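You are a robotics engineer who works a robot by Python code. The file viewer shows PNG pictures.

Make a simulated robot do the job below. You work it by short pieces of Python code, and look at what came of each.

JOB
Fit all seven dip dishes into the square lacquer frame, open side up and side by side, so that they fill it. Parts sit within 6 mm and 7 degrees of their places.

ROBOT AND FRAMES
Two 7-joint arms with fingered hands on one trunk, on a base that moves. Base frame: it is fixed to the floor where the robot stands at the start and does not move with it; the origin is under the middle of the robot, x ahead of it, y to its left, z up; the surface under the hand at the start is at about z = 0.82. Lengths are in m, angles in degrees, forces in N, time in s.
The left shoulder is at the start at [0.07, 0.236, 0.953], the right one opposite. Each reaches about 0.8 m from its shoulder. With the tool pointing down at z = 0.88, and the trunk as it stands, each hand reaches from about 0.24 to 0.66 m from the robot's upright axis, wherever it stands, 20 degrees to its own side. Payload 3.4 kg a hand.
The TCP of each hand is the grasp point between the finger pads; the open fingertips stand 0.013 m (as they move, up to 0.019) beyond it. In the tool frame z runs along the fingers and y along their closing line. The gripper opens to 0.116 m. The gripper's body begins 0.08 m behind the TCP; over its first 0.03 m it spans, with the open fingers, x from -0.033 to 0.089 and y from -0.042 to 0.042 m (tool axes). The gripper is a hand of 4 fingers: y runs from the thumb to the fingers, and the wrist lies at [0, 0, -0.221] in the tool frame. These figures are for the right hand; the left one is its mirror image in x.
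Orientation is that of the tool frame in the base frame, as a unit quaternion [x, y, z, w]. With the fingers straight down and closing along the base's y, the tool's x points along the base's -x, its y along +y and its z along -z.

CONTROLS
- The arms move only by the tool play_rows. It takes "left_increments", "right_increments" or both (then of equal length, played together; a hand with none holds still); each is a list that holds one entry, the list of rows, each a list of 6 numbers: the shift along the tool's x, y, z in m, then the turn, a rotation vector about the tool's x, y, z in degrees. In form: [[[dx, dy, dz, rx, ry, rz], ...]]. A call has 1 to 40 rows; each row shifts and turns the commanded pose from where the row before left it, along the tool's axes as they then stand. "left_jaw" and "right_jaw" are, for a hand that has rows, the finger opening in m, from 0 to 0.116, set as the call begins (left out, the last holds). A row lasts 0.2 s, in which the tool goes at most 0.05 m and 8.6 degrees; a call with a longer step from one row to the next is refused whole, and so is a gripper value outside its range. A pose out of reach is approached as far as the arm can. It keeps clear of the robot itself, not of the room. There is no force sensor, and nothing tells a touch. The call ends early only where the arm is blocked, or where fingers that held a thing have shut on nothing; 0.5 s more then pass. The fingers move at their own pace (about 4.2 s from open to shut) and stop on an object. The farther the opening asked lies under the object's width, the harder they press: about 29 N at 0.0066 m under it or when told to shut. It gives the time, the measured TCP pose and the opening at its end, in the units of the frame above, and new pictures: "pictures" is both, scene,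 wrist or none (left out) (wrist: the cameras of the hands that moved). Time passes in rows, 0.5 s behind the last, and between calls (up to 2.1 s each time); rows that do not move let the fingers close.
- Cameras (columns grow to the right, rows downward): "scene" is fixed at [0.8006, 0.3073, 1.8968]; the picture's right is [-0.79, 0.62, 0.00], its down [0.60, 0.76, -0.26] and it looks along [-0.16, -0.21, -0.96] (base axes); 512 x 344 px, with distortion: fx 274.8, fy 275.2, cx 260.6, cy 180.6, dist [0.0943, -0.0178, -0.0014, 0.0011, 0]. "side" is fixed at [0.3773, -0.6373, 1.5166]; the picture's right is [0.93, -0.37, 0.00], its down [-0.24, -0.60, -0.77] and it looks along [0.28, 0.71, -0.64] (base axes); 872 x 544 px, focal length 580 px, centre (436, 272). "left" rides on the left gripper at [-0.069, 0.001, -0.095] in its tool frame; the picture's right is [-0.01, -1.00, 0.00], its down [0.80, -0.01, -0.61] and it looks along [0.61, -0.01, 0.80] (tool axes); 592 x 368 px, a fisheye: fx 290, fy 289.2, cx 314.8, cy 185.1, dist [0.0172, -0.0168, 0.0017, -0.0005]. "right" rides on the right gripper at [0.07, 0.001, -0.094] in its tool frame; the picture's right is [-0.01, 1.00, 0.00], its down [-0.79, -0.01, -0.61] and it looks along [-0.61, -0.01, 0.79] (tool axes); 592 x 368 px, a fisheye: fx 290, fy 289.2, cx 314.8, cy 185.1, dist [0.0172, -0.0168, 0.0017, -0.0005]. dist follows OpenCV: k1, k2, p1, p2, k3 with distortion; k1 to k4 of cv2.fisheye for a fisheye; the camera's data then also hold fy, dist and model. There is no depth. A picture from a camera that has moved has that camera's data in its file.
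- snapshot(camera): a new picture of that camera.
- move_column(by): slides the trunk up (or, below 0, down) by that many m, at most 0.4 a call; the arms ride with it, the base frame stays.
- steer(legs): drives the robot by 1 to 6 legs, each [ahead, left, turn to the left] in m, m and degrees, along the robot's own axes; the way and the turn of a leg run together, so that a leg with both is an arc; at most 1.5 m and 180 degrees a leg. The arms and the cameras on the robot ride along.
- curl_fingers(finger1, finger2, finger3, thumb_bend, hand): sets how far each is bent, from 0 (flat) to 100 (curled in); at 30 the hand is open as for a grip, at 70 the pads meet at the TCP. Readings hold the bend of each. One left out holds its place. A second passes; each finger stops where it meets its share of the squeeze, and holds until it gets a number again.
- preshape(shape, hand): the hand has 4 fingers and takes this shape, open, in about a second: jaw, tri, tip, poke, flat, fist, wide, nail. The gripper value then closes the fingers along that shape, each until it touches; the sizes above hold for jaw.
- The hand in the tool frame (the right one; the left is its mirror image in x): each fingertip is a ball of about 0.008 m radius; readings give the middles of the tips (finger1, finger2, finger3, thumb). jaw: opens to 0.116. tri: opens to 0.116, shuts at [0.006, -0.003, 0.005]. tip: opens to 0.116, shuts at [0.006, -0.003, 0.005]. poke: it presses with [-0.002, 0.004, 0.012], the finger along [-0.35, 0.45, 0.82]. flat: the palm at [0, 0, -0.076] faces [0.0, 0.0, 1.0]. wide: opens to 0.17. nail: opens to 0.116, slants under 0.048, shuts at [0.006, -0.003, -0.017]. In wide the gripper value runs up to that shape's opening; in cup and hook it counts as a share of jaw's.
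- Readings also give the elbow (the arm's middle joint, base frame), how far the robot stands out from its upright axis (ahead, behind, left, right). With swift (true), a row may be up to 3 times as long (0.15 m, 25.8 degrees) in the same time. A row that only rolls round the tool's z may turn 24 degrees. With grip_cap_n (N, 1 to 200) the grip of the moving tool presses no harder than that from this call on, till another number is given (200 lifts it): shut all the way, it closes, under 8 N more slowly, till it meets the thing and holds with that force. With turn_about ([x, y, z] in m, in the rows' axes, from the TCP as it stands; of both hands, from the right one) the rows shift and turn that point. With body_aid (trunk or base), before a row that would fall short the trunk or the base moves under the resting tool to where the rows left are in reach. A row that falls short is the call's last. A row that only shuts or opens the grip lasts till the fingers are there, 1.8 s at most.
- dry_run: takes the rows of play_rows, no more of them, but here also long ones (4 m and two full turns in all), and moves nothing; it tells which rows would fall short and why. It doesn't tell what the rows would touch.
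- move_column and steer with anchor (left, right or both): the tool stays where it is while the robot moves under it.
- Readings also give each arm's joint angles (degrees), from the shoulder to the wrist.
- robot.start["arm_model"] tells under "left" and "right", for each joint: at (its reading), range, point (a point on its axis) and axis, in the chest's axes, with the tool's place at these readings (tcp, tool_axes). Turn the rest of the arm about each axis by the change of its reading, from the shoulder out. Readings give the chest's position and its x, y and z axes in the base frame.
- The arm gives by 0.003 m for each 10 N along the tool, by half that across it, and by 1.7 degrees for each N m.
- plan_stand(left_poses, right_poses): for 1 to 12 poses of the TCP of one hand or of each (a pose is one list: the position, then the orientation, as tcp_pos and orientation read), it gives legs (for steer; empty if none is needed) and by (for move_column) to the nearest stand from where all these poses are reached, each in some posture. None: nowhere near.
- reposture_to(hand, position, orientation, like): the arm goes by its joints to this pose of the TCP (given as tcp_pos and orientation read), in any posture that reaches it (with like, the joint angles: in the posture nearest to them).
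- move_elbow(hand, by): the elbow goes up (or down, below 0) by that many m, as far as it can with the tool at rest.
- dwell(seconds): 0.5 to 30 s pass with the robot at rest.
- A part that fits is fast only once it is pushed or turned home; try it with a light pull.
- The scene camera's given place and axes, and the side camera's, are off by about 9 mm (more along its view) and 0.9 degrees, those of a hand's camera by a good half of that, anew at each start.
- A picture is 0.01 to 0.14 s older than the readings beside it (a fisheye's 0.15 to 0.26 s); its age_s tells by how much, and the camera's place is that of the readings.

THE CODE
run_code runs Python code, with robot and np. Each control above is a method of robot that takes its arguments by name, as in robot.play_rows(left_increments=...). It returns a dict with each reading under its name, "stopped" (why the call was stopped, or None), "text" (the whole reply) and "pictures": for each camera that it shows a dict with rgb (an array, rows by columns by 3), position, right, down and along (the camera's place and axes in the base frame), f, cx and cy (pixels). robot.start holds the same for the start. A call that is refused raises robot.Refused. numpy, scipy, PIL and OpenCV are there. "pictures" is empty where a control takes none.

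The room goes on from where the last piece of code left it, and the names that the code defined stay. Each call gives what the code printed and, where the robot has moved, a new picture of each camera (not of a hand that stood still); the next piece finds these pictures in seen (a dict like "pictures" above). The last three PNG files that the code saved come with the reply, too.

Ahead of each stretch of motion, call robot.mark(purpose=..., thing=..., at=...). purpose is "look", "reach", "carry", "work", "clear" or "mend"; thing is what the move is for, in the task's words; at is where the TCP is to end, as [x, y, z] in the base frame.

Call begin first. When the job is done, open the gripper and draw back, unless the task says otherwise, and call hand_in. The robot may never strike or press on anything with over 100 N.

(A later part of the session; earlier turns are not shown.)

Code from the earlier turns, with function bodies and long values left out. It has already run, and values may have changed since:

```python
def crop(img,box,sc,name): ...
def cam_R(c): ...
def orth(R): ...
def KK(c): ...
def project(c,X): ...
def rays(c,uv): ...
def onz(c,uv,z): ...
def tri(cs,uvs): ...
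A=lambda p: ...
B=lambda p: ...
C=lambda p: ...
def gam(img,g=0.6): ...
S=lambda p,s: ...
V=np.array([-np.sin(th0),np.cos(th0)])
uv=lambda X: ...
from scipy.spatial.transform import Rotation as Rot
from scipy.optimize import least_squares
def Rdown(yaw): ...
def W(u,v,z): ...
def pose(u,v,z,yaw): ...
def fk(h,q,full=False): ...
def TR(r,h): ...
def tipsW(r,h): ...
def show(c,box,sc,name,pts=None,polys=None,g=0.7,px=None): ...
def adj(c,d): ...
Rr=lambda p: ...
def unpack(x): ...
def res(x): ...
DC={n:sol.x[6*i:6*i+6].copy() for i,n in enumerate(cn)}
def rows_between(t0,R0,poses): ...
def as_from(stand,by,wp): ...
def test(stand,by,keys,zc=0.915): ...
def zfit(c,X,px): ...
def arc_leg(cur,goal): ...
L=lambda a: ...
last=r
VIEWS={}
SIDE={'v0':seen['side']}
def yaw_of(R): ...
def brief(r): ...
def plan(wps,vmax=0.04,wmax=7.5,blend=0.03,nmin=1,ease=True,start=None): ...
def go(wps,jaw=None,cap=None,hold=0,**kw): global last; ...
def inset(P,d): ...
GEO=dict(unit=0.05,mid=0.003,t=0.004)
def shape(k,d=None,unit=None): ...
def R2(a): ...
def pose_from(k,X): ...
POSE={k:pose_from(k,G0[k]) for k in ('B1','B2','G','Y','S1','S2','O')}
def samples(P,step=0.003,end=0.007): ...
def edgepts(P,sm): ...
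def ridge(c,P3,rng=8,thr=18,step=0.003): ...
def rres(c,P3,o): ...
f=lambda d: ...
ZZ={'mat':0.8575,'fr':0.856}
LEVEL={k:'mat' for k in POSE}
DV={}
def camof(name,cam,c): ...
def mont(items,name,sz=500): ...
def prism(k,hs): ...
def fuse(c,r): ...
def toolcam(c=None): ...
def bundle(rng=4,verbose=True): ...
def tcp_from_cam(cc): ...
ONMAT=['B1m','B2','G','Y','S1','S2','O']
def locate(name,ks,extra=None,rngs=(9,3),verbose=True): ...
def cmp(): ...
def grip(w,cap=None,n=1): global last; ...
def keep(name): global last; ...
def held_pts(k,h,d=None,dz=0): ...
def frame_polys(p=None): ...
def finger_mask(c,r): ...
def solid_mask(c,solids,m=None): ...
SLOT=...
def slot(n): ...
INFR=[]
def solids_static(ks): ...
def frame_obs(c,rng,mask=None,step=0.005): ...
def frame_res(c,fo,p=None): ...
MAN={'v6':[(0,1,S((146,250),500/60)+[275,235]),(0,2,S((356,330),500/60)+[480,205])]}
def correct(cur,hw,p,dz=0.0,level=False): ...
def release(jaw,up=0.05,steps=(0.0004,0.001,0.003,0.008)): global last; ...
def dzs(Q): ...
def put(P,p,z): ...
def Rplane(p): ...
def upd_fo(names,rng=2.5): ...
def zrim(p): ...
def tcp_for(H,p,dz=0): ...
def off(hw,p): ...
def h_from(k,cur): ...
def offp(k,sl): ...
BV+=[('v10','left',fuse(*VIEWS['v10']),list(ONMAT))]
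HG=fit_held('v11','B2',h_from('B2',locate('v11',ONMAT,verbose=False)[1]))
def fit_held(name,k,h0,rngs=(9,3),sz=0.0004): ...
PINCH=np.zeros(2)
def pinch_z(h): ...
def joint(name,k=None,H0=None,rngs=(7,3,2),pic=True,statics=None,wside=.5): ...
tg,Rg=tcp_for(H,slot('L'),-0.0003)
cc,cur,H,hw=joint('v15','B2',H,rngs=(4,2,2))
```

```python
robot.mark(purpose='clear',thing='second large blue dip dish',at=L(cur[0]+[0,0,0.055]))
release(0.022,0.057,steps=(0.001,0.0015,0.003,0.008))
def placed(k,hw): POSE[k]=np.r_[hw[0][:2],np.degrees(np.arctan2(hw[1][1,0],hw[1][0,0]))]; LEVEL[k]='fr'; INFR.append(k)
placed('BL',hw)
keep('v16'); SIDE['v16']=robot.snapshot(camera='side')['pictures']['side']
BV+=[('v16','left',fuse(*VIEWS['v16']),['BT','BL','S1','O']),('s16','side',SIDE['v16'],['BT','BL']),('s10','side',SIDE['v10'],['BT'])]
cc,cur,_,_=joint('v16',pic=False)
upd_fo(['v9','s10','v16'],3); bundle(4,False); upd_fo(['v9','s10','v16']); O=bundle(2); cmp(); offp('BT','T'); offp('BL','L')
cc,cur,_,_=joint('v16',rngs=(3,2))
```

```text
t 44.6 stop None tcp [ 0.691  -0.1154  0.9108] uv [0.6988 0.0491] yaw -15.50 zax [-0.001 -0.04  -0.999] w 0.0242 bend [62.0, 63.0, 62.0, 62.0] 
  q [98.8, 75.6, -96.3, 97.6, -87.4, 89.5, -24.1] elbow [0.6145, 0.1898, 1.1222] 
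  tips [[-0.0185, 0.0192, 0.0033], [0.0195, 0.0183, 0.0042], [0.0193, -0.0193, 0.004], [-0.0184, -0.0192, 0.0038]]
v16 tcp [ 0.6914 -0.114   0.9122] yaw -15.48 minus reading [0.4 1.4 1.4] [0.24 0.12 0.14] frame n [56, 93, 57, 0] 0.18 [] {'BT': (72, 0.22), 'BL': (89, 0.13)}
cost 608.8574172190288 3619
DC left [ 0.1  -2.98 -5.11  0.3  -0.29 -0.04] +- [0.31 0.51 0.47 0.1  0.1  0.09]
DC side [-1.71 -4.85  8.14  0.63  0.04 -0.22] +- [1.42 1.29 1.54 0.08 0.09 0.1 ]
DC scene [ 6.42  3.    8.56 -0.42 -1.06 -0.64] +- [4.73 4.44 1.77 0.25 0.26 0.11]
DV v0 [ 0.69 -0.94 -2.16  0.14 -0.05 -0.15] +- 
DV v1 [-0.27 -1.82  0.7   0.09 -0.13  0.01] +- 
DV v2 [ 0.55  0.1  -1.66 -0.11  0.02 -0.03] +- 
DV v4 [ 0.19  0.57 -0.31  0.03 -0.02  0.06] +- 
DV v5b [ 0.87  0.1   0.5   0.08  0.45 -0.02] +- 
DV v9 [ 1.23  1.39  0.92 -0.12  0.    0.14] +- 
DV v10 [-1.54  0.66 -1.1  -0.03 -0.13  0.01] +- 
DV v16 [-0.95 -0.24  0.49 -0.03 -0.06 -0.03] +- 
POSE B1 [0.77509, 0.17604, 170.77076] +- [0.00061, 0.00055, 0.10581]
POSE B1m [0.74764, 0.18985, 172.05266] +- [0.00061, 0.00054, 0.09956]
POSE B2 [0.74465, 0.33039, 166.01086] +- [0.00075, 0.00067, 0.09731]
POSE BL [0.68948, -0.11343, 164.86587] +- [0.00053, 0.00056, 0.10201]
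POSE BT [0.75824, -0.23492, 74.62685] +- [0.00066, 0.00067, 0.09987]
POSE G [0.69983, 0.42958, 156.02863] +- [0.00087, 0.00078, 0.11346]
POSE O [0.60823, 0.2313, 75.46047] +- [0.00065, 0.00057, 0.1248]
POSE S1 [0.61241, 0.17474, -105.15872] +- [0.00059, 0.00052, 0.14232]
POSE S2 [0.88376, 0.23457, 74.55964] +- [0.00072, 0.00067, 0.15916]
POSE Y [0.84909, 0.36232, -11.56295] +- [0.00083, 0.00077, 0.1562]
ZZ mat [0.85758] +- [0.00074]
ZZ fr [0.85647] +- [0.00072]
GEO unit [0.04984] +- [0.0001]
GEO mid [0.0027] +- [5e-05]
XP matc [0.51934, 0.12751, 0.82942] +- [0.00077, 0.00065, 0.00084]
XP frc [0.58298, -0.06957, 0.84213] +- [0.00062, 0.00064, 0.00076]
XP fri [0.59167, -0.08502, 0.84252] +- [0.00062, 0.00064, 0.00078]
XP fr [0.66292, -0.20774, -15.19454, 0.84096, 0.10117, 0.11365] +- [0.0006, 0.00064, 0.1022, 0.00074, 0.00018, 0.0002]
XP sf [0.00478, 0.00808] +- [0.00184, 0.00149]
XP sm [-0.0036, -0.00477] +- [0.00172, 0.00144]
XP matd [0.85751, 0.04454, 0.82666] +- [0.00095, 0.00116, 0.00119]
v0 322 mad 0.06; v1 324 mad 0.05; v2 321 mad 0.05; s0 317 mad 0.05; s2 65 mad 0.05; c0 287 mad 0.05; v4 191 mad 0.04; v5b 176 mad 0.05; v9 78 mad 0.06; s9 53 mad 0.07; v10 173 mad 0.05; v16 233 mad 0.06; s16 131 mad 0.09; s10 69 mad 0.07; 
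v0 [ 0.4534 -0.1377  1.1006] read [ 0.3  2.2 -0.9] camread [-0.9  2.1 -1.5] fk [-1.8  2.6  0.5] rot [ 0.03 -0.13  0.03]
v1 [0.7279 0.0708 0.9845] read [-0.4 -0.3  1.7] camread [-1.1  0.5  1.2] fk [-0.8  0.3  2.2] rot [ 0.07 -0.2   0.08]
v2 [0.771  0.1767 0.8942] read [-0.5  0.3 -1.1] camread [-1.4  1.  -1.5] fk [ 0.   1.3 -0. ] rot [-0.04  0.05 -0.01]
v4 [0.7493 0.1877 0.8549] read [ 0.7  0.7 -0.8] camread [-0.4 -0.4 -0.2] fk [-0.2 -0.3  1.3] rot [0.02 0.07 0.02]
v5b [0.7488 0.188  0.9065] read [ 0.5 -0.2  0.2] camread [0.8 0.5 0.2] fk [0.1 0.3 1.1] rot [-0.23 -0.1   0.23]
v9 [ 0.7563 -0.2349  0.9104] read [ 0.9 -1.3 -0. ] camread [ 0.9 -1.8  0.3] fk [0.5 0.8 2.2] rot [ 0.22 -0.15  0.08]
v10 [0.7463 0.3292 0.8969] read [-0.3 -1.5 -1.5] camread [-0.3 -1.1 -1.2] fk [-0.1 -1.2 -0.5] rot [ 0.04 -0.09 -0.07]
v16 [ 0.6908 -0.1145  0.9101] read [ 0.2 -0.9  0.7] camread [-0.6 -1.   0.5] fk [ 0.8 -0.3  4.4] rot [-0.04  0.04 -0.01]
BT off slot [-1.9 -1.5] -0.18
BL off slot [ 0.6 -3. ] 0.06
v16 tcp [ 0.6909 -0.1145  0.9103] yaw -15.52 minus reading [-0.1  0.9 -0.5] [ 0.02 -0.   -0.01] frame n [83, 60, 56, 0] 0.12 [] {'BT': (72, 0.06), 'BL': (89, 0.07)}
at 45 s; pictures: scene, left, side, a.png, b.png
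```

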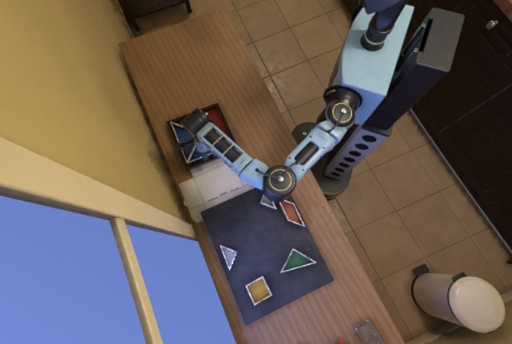

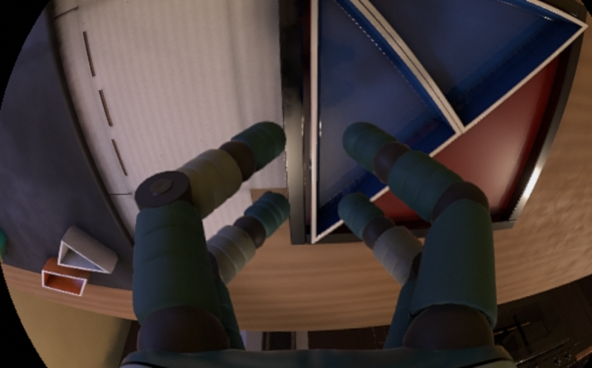

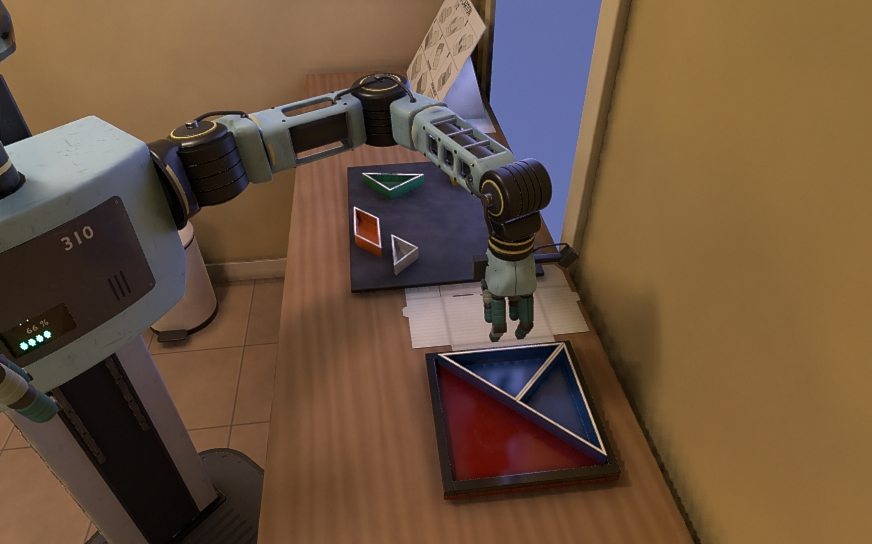

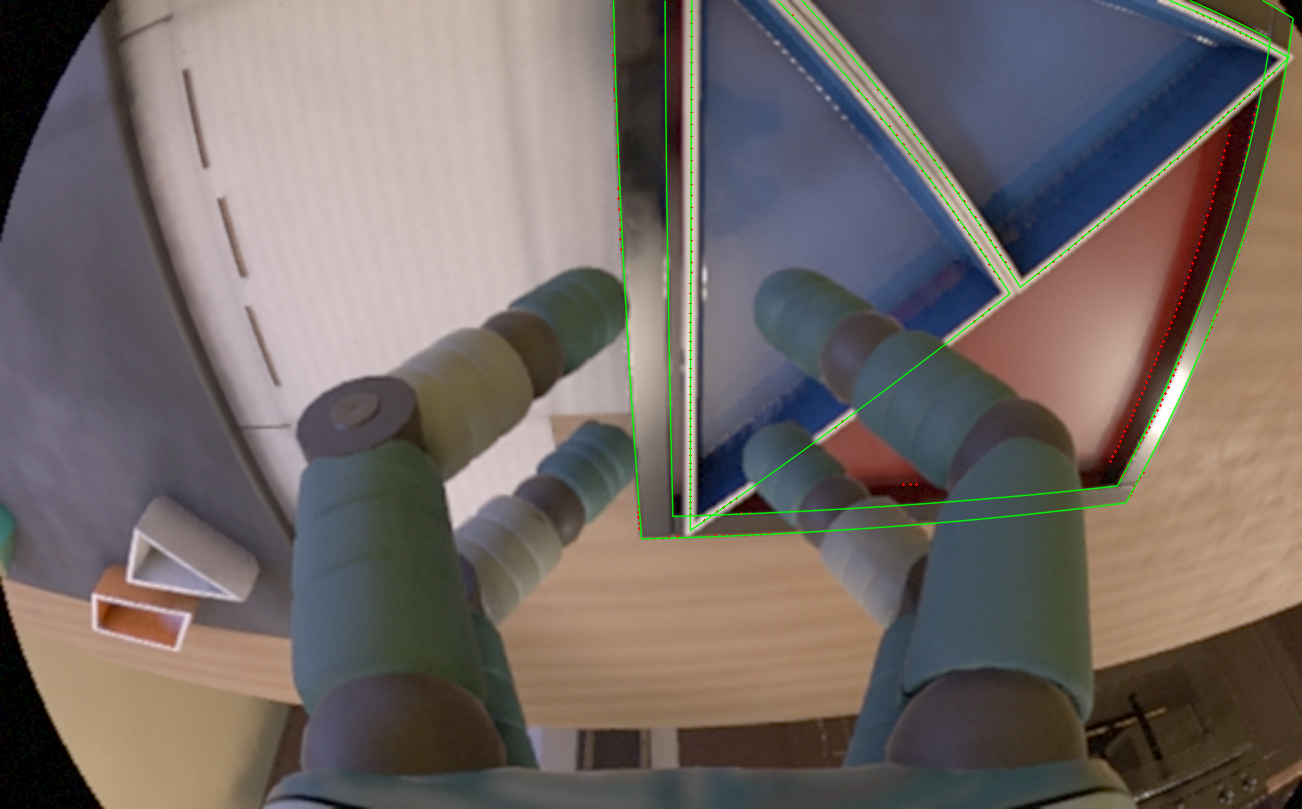

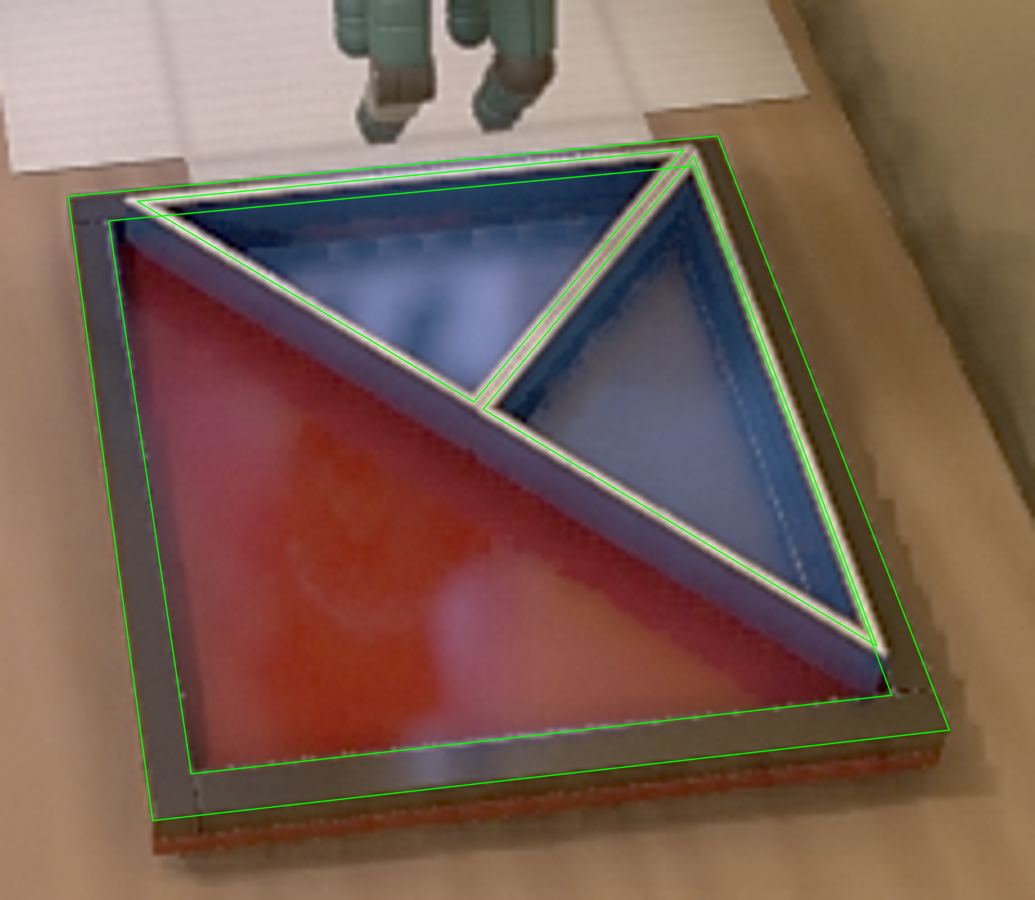

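```python
def curl(**k):
    global last
    last=robot.curl_fingers(hand='left',**k); brief(last)
gy=POSE['S2'][2]; g=put([-0.019,GEO['mid']],POSE['S2'],ZZ['mat']+0.001)[0]; print(g,uv(g),gy)
robot.mark(purpose='reach',thing='first small white dip dish',at=L(g))
go([(W(0.745,0.30,0.915),Rdown(gy-22)),(g+[0,0,0.04],Rdown(gy))],vmax=0.04,blend=0.07,hold=1)
curl(finger1=65,finger2=50,finger3=62,thumb_bend=65)
keep('v17'); cc,cur=locate('v17',ONMAT+INFR)
show(cc,(0,0,592,368),2.5,'a.png',polys=[put(shape(k),POSE[k],ZZ[LEVEL[k]]) for k in ONMAT+INFR])
```

```text
[0.8761 0.217  0.8584] [[0.8012 0.4155]] 74.55963562147409
16 rows
t 48.2 stop None tcp [0.8772 0.2187 0.8995] uv [0.8019 0.4174] yaw 74.31 zax [-0.002  0.003 -1.   ] w 0.0242 bend [62.0, 63.0, 62.0, 62.0] 
  q [99.1, 97.5, -94.8, 56.4, -93.5, 92.9, 2.7] elbow [0.5771, 0.2911, 1.1103] 
  tips [[-0.0185, 0.0192, 0.0033], [0.0195, 0.0183, 0.0042], [0.0193, -0.0193, 0.004], [-0.0184, -0.0192, 0.0038]]
t 49.0 stop None tcp [0.8773 0.2182 0.8995] uv [0.8021 0.417 ] yaw 74.15 zax [ 0.001  0.006 -1.   ] w 0.0155 bend [65.0, 51.0, 62.0, 64.0] 
  q [99.1, 97.5, -94.8, 56.6, -93.6, 92.8, 2.7] elbow [0.5771, 0.2911, 1.1103] 
  tips [[-0.0194, 0.015, 0.0043], [0.0192, 0.0356, 0.0046], [0.0193, -0.0193, 0.004], [-0.0196, -0.0158, 0.0045]]
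v17 seen tcp [0.8771 0.219  0.8997] yaw 74.22 zax [ 0.0001  0.0068 -1.    ] minus reading mm [-0.2  0.8  0.2] {'S1': (49, 0.04), 'S2': (48, 0.05), 'O': (45, 0.05)}
at 49 s; pictures: scene, left, side, a.png
```

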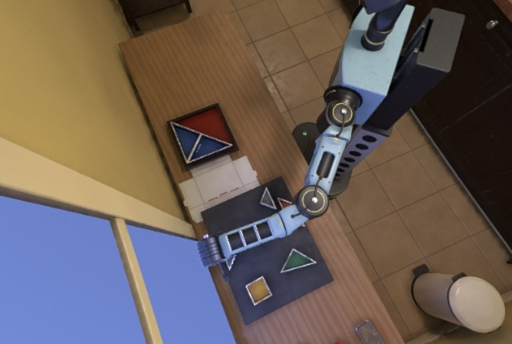

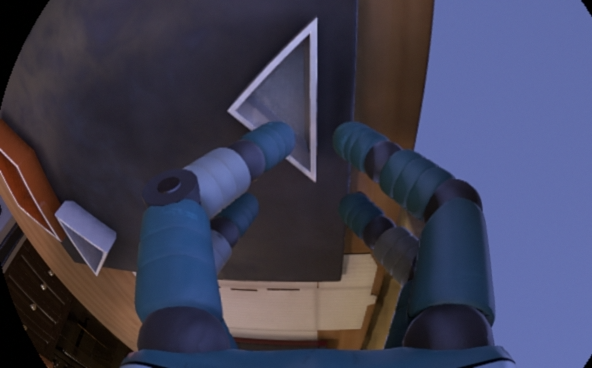

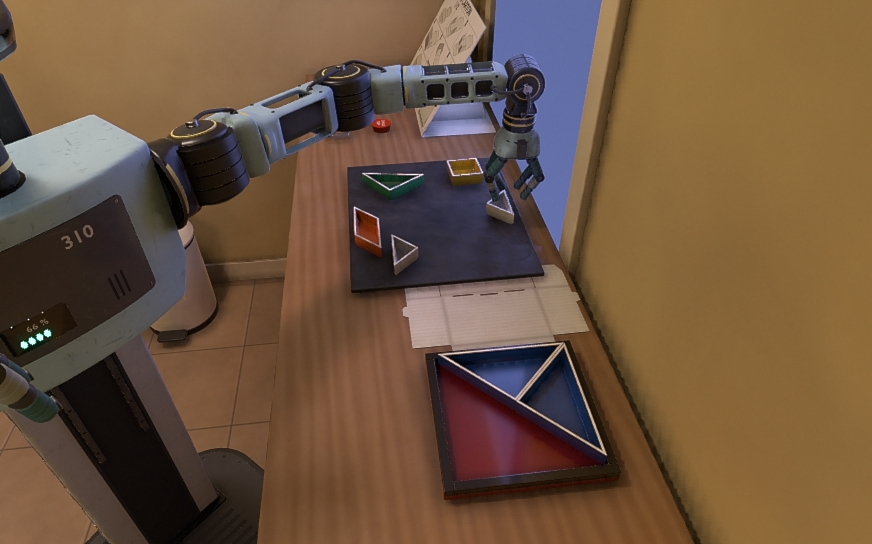

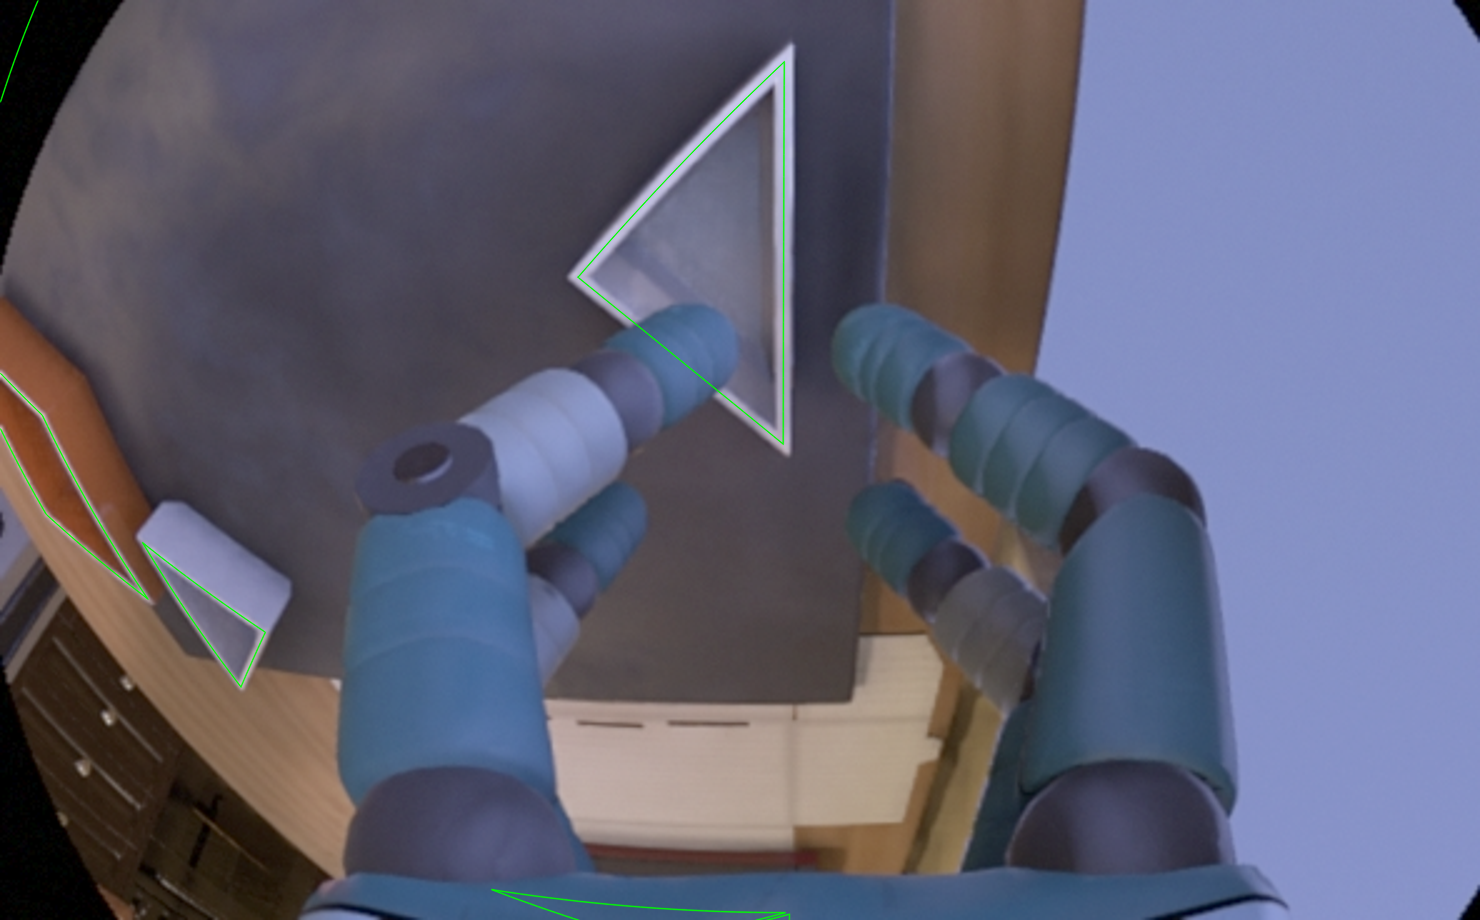

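```python
BV+=[('v17','left',fuse(*VIEWS['v17']),['S1','S2','O'])]
go([(g+[0,0,0.02],Rdown(gy)),(g,Rdown(gy))],vmax=0.015,blend=0.012,start=cur)
keep('v18'); cc,cur=locate('v18',ONMAT); print(cur[0]-g)
assert np.abs(cur[0]-g).max()<0.0035
curl(finger1=76,thumb_bend=76)
ONMAT.remove('S2'); keep('v19'); cc,cur=locate('v19',ONMAT); print(cur[0]-g)
PINCH=np.array([-0.019,0]); HG=h_from('S2',cur); H=fit_held('v19','S2',HG,sz=0.002)
show(toolcam(VIEWS['v19'][0]),(0,0,592,368),2.5,'a.png',polys=[held_pts('S2',H)])
```

```text
6 rows
t 50.7 stop None tcp [0.8761 0.2159 0.8581] uv [0.8015 0.4145] yaw 74.47 zax [-0.001 -0.006 -1.   ] w 0.0155 bend [65.0, 50.0, 62.0, 64.0] 
  q [94.9, 97.3, -100.6, 56.7, -87.1, 84.7, 3.3] elbow [0.5782, 0.2865, 1.1042] 
  tips [[-0.0194, 0.015, 0.0043], [0.0188, 0.0369, 0.005], [0.0193, -0.0193, 0.004], [-0.0196, -0.0158, 0.0045]]
v18 seen tcp [0.8757 0.215  0.8586] yaw 74.63 zax [-0.0015 -0.0052 -1.    ] minus reading mm [-0.4 -0.9  0.5] {'S1': (45, 0.08), 'S2': (48, 0.08), 'O': (18, 0.1)}
[-0.0004 -0.0019  0.0001]
t 51.8 stop None tcp [0.8762 0.2159 0.8585] uv [0.8016 0.4145] yaw 74.47 zax [-0.    -0.003 -1.   ] w 0.0001 bend [67.0, 50.0, 62.0, 71.0] 
  q [95.0, 97.3, -100.5, 56.6, -87.2, 84.8, 3.3] elbow [0.5782, 0.2865, 1.1042] 
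  tips [[-0.0188, 0.0145, 0.0026], [0.0188, 0.0369, 0.005], [0.0193, -0.0193, 0.004], [-0.0175, 0.0005, 0.0022]]
v19 seen tcp [0.8767 0.2158 0.8589] yaw 74.60 zax [-0.     -0.0065 -1.    ] minus reading mm [ 0.5 -0.1  0.4] {'S1': (44, 0.1), 'O': (15, 0.17)}
[ 0.0006 -0.0012  0.0005]
v19 S2 in hand mm [-20.    1.7   1.9] x axis [-0.9996 -0.0251  0.0125] up [-0.012  -0.0169 -0.9998] n [17 24  5] mad 0.06 sd [0.18 0.09 1.25 1.45 1.24 0.14]
at 52 s; pictures: scene, left, side, a.png
```

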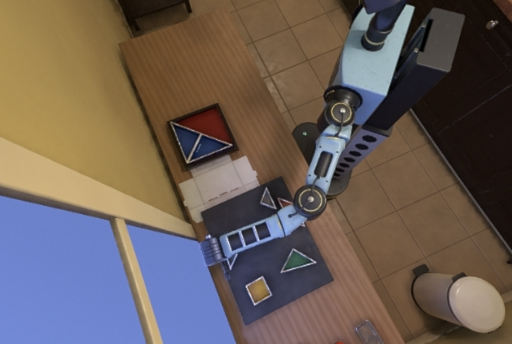

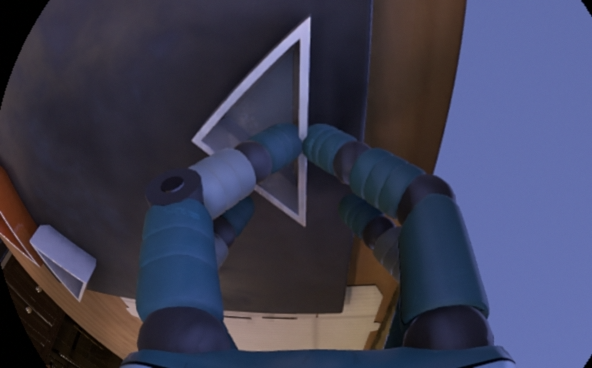

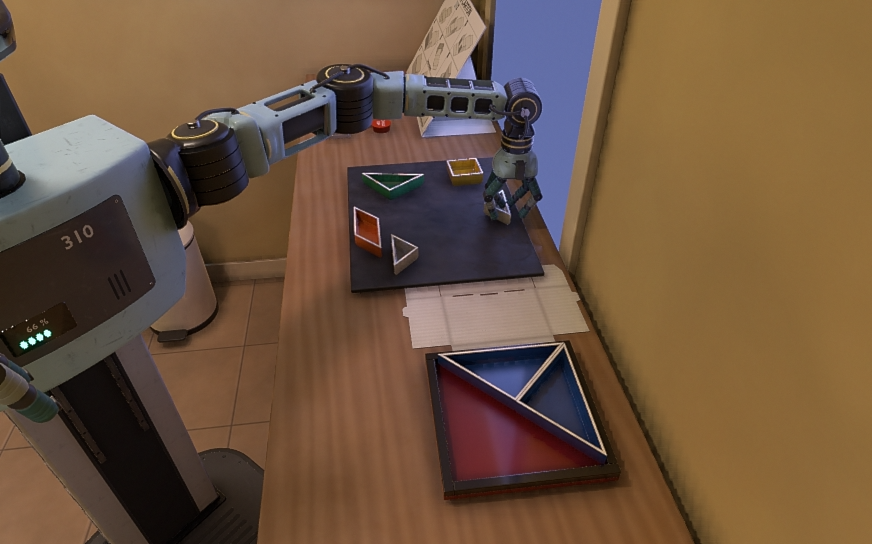

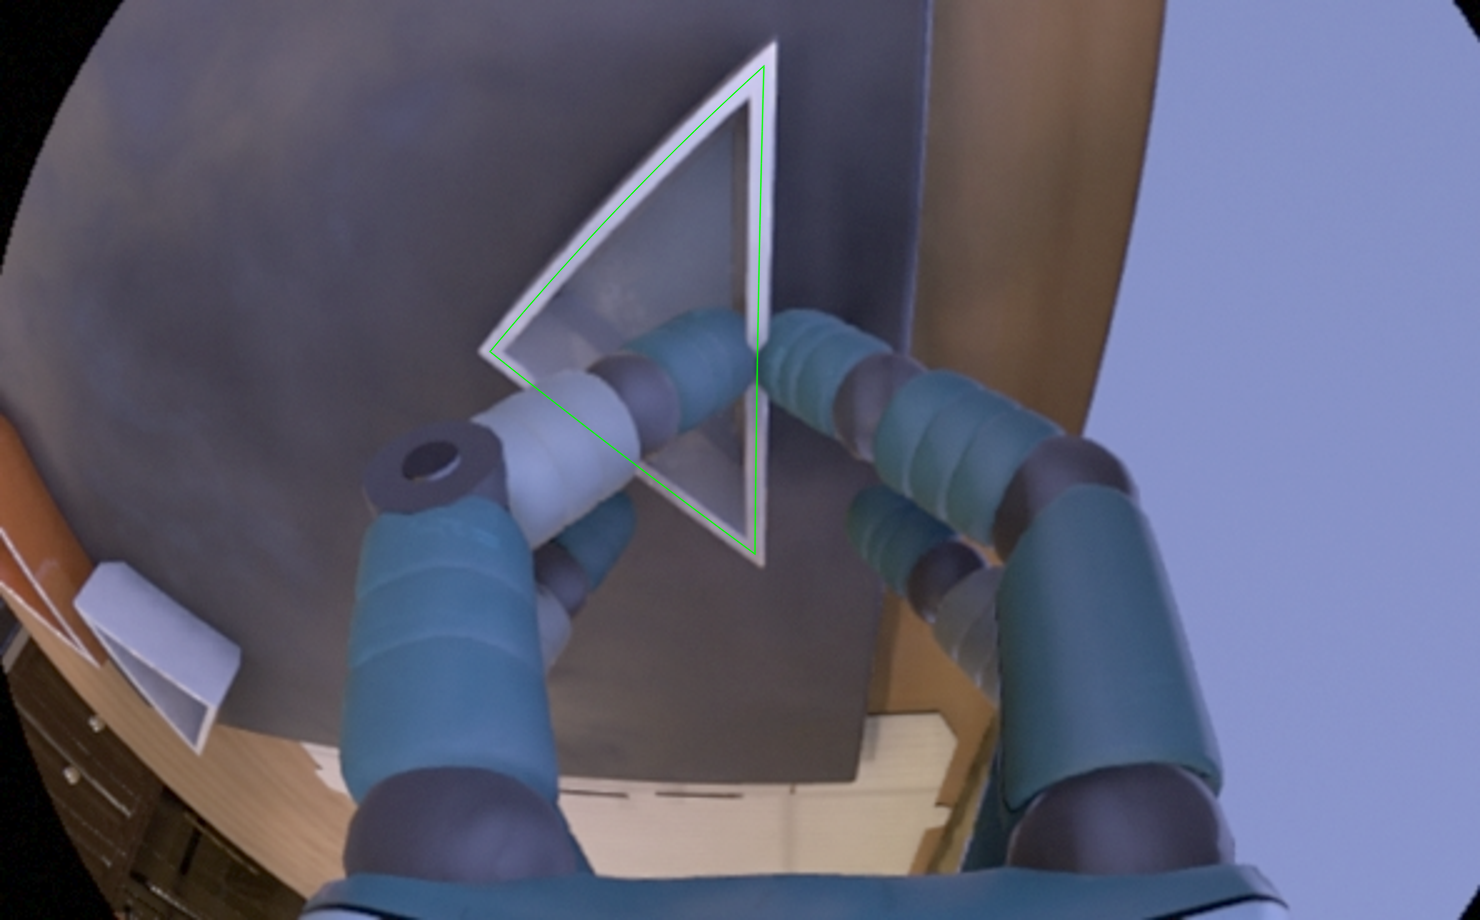

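```python
keep('v19b'); cc,cur=locate('v19b',ONMAT); H=fit_held('v19b','S2',H,sz=0.002)
mont([(toolcam(VIEWS[v][0]),(250,80,370,200),dict(g=.6)) for v in ('v18','v19','v19b')],'a.png')
```

```text
v19b seen tcp [0.8774 0.2161 0.859 ] yaw 74.59 zax [-0.0007 -0.0062 -1.    ] minus reading mm [1.2 0.2 0.5] {'S1': (46, 0.1), 'O': (17, 0.15)}
v19b S2 in hand mm [-20.    1.7   2. ] x axis [-0.9996 -0.0249  0.0144] up [-0.0139 -0.0189 -0.9997] n [19 24  6] mad 0.05 sd [0.16 0.08 1.16 1.35 1.21 0.12]
at 52 s; pictures: a.png
```

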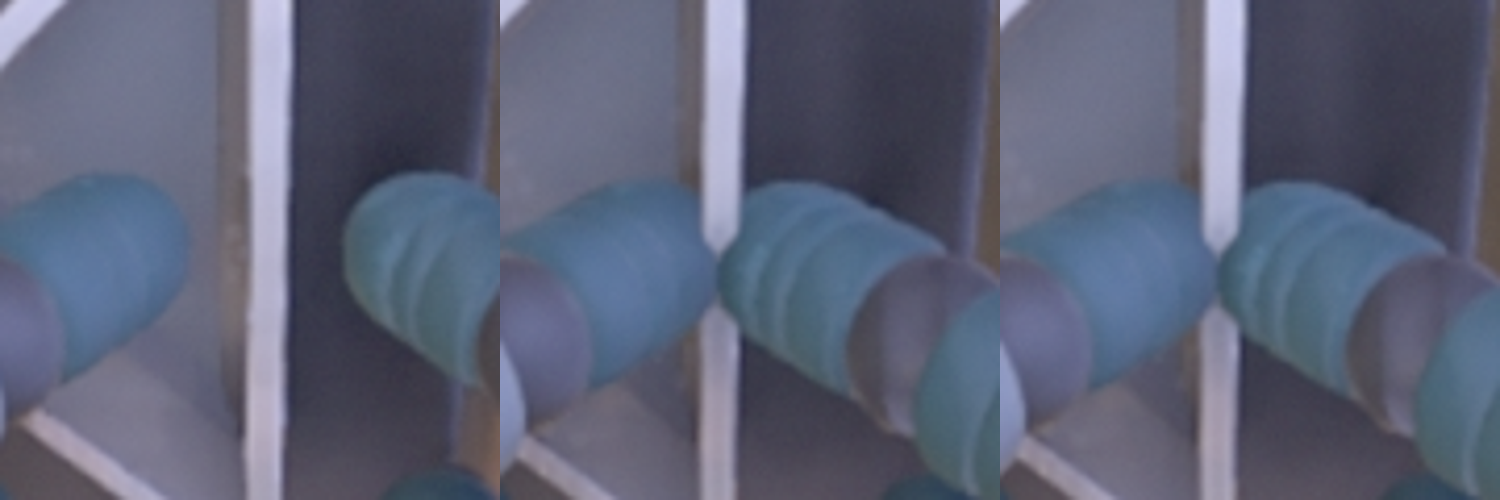

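```python
hw=(cur[0]+cur[1]@H[0],cur[1]@H[1]); POSE['S2m']=np.r_[hw[0][:2],np.degrees(np.arctan2(hw[1][1,0],hw[1][0,0]))]; LEVEL['S2m']='mat'
g=put([-0.019,GEO['mid']-0.003],POSE['S2m'],ZZ['mat']-0.0028)[0]
robot.mark(purpose='mend',thing='first small white dip dish',at=L(g))
curl(finger1=63,thumb_bend=67)
go([(g,Rdown(gy))],vmax=0.01,start=cur)
curl(finger1=76,thumb_bend=76)
keep('v20'); cc,cur=locate('v20',ONMAT); print(cur[0]-g)
HG=h_from('S2m',cur); H=fit_held('v20','S2',HG,sz=0.002)
show(toolcam(VIEWS['v20'][0]),(0,0,592,368),2.5,'a.png',polys=[held_pts('S2',H)])
```

```text
t 53.2 stop None tcp [0.8761 0.216  0.8582] uv [0.8015 0.4146] yaw 74.47 zax [-0.001 -0.006 -1.   ] w 0.0152 bend [63.0, 50.0, 62.0, 67.0] 
  q [94.9, 97.3, -100.6, 56.7, -87.2, 84.8, 3.3] elbow [0.5782, 0.2865, 1.1042] 
  tips [[-0.0186, 0.0194, 0.0054], [0.0188, 0.0369, 0.005], [0.0193, -0.0193, 0.004], [-0.0187, -0.0123, 0.0052]]
2 rows
t 54.0 stop None tcp [0.8743 0.216  0.8539] uv [0.7997 0.4141] yaw 74.47 zax [-0.001 -0.006 -1.   ] w 0.0167 bend [63.0, 50.0, 62.0, 67.0] 
  q [94.5, 97.8, -101.0, 57.3, -86.7, 84.0, 3.4] elbow [0.5781, 0.2885, 1.1071] 
  tips [[-0.0186, 0.0194, 0.0054], [0.0188, 0.0369, 0.005], [0.0193, -0.0193, 0.004], [-0.0186, -0.0131, 0.0046]]
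t 55.1 stop None tcp [0.8748 0.2163 0.8544] uv [0.8001 0.4145] yaw 74.47 zax [-0.    -0.003 -1.   ] w 0.0 bend [65.0, 50.0, 62.0, 76.0] 
  q [94.5, 97.5, -101.0, 56.9, -86.7, 84.1, 3.2] elbow [0.5764, 0.2876, 1.1073] 
  tips [[-0.0194, 0.015, 0.0032], [0.0188, 0.0369, 0.005], [0.0193, -0.0193, 0.004], [-0.0181, -0.0001, 0.0011]]
v20 seen tcp [0.8749 0.2167 0.8543] yaw 74.51 zax [ 0.0002 -0.0056 -1.    ] minus reading mm [ 0.1  0.4 -0.1] {'S1': (41, 0.07), 'O': (16, 0.15)}
[-0.001  -0.0009 -0.0003]
v20 S2 in hand mm [-19.2   2.3  -4. ] x axis [-1.      0.0095  0.0003] up [-0.0002  0.0103 -0.9999] n [34 24  5] mad 0.08 sd [0.15 0.06 0.9  1.92 1.16 0.08]
at 55 s; pictures: scene, left, side, a.png
```

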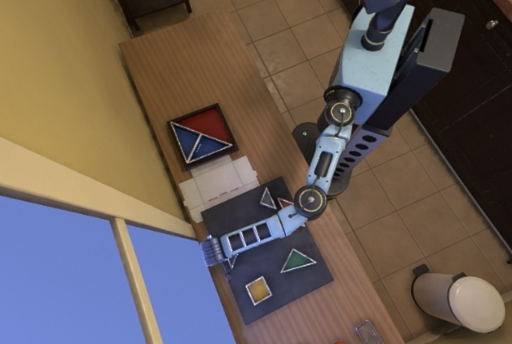

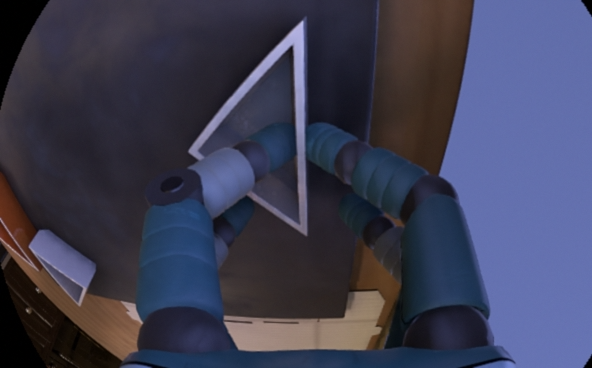

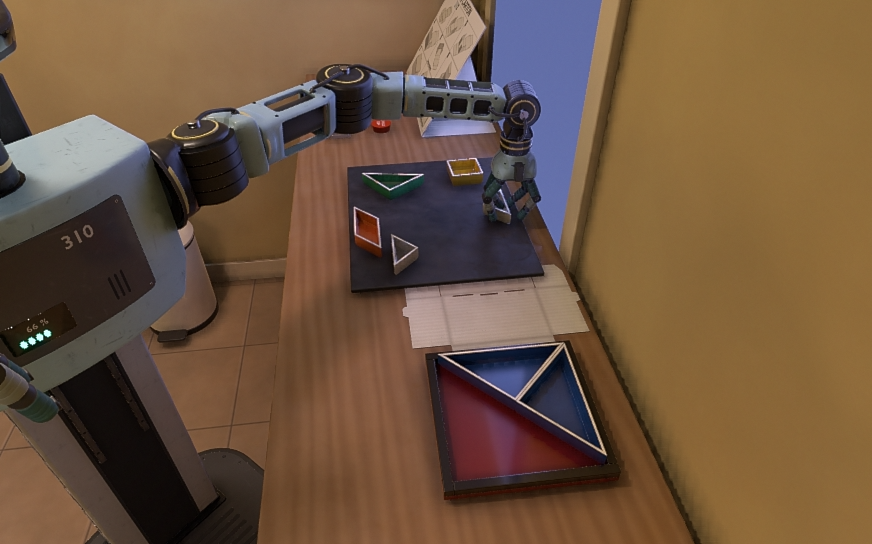

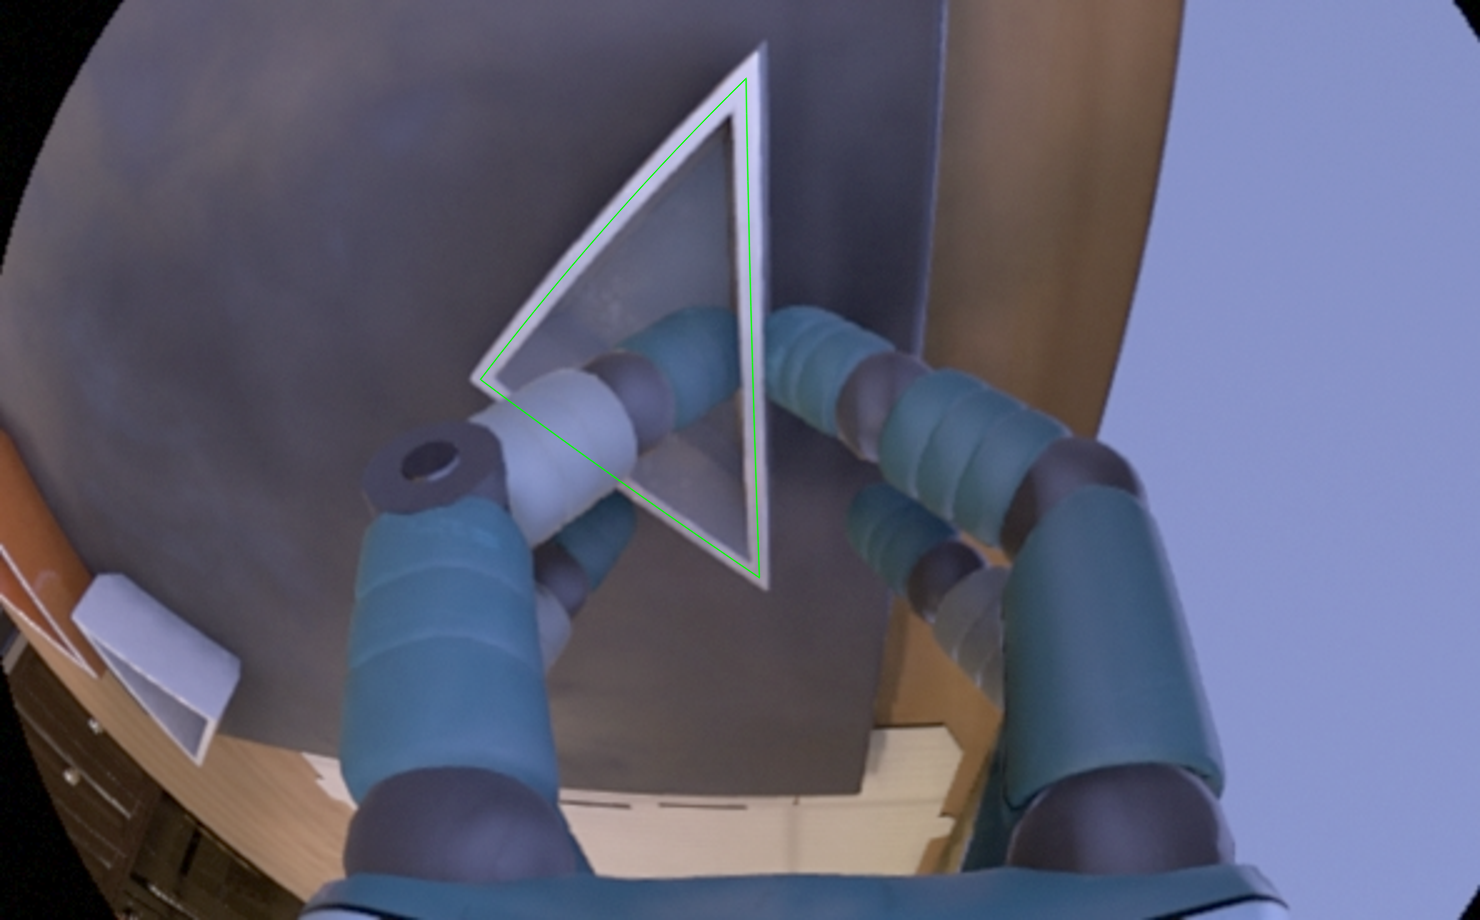

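```python
SLOT['R']=(1,-2,0,.3,-1.2); HG=H
tg,Rg=tcp_for(H,slot('R'))
robot.mark(purpose='carry',thing='first small white dip dish',at=L(tg))
go([(cur[0]+[0,0,0.05],Rdown(gy))],vmax=0.015,start=cur)
keep('v21'); H=fit_held('v21','S2',H,sz=0.001)
show(toolcam(VIEWS['v21'][0]),(0,0,592,368),2,'c.png',polys=[held_pts('S2',H)])
assert H[1][2,2]<-0.995 and np.abs(H[0]-HG[0]).max()<0.003
tg,Rg=tcp_for(H,slot('R'),0.036); print(uv(tg),yaw_of(Rg))
go([(W(0.735,0.2,0.912),Rdown(45)),(W(0.725,-0.07,0.908),Rdown(-6)),(tg,Rg)],vmax=0.04,blend=0.08,hold=1)
keep('v22'); cc,cur,H,hw=joint('v22','S2',H,rngs=(5,2,2)); off(hw,slot('R'))
```

```text
6 rows
t 56.7 stop None tcp [0.8755 0.2175 0.9049] uv [0.8005 0.4159] yaw 74.47 zax [ 0.003  0.002 -1.   ] w 0.0003 bend [62.0, 50.0, 62.0, 82.0] 
  q [96.3, 98.0, -91.8, 58.0, -93.4, 93.1, 3.8] elbow [0.5753, 0.2886, 1.1099] 
  tips [[-0.0186, 0.0192, 0.0046], [0.0188, 0.0369, 0.005], [0.0193, -0.0193, 0.004], [-0.0185, 0.0069, -0.0038]]
v21 S2 in hand mm [-20.5   8.7  -4.1] x axis [-0.9969  0.0782  0.0061] up [-0.0057  0.005  -1.    ] n [ 0 20  1] mad 0.03 sd [1.26 1.14 1.08 2.97 2.9  0.19]
Traceback (most recent call last):
  File "code42", line 8, in <module>
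    assert H[1][2,2]<-0.995 and np.abs(H[0]-HG[0]).max()<0.003
           ^^^^^^^^^^^^^^^^^^^^^^^^^^^^^^^^^^^^^^^^^^^^^^^^^^^
AssertionError
at 57 s; pictures: scene, left, side, c.png
```

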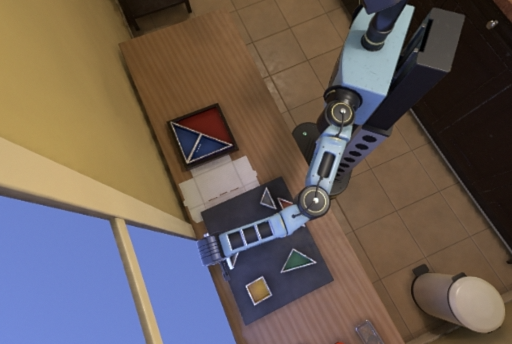

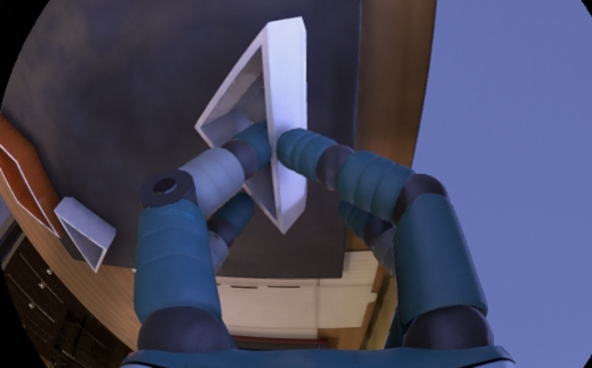

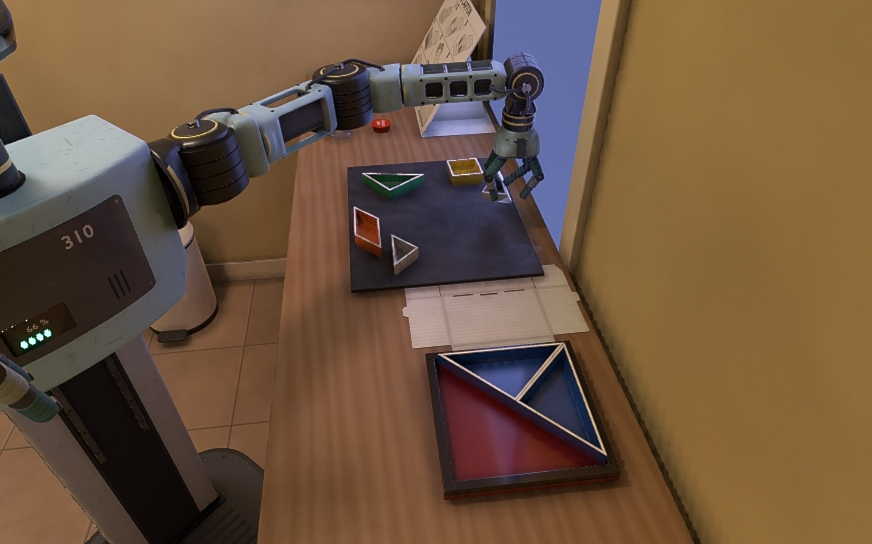

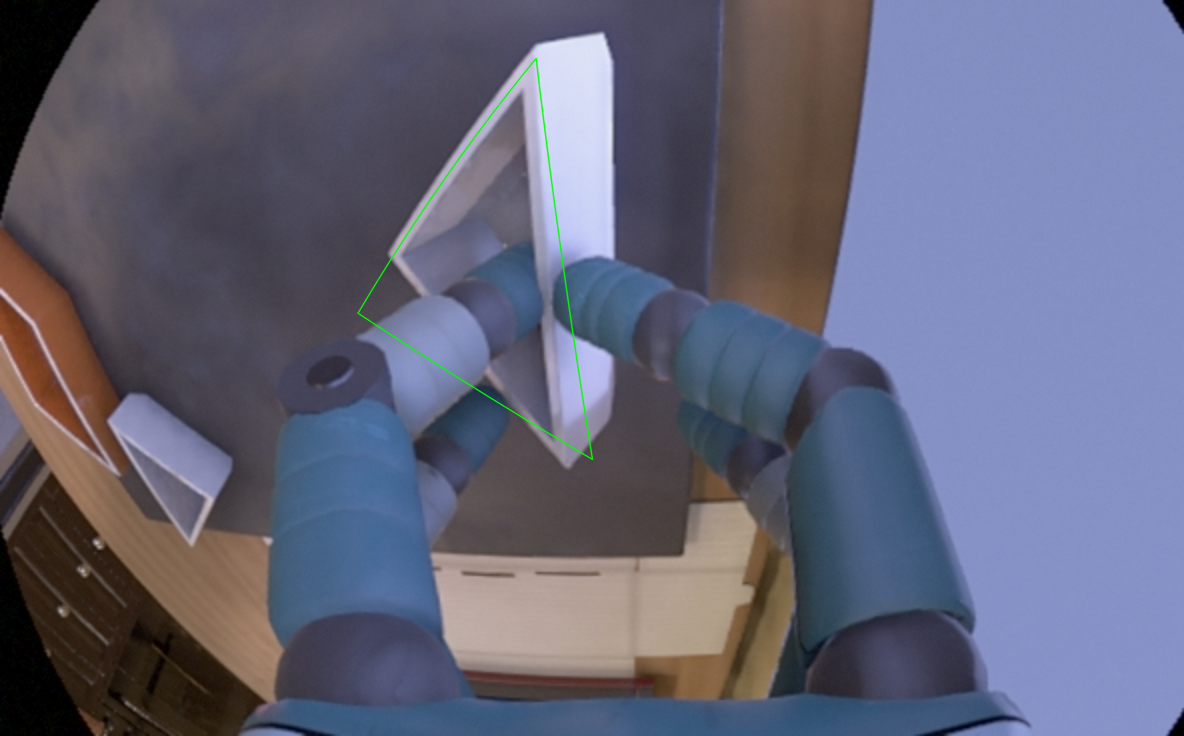

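```python
keep('v21b'); tc=toolcam(VIEWS['v21b'][0])
px=S([(568,468),(536,43),(388,253)],2)
Hf=lambda x:(HG[0]+x[:3],HG[1]@Rot.from_rotvec(x[3:]).as_matrix())
so=least_squares(lambda x:(project(tc,held_pts('S2',Hf(x),.0013))-px).ravel(),[0,.012,0,-0.6,0,0],x_scale='jac'); Ht=Hf(so.x)
print(so.cost,Ht[0],np.degrees(so.x[3:]))
cc,cur=locate('v21b',ONMAT)
hw=(cur[0]+cur[1]@Ht[0],cur[1]@Ht[1])
for d,dz in ((.0012,0),(.0012,.02),(.006,.028)): X=held_pts('S2',hw,d,dz); print(np.c_[uv(X),X[:,2]])
show(tc,(150,0,400,260),4,'a.png',polys=[held_pts('S2',Ht,d,dz) for d,dz in ((.0012,0),(.0012,.02),(.006,.028))],g=1)
```

```text
1.2116903504194741e-26 [-0.0192  0.0131 -0.0043] [-27.6994  -0.7404  -0.3617]
v21b seen tcp [0.8758 0.2171 0.9023] yaw 74.47 zax [ 0.0038  0.005  -1.    ] minus reading mm [ 0.3 -0.4 -2.6] {'S1': (53, 0.05), 'O': (49, 0.04)}
[[0.7861 0.3883 0.9052]
 [0.7888 0.4821 0.907 ]
 [0.7462 0.4368 0.8838]]
[[0.7957 0.3884 0.8876]
 [0.7984 0.4822 0.8894]
 [0.7557 0.4369 0.8662]]
[[0.7956 0.4001 0.8785]
 [0.7976 0.4708 0.8799]
 [0.7655 0.4367 0.8624]]
at 57 s; pictures: a.png
```

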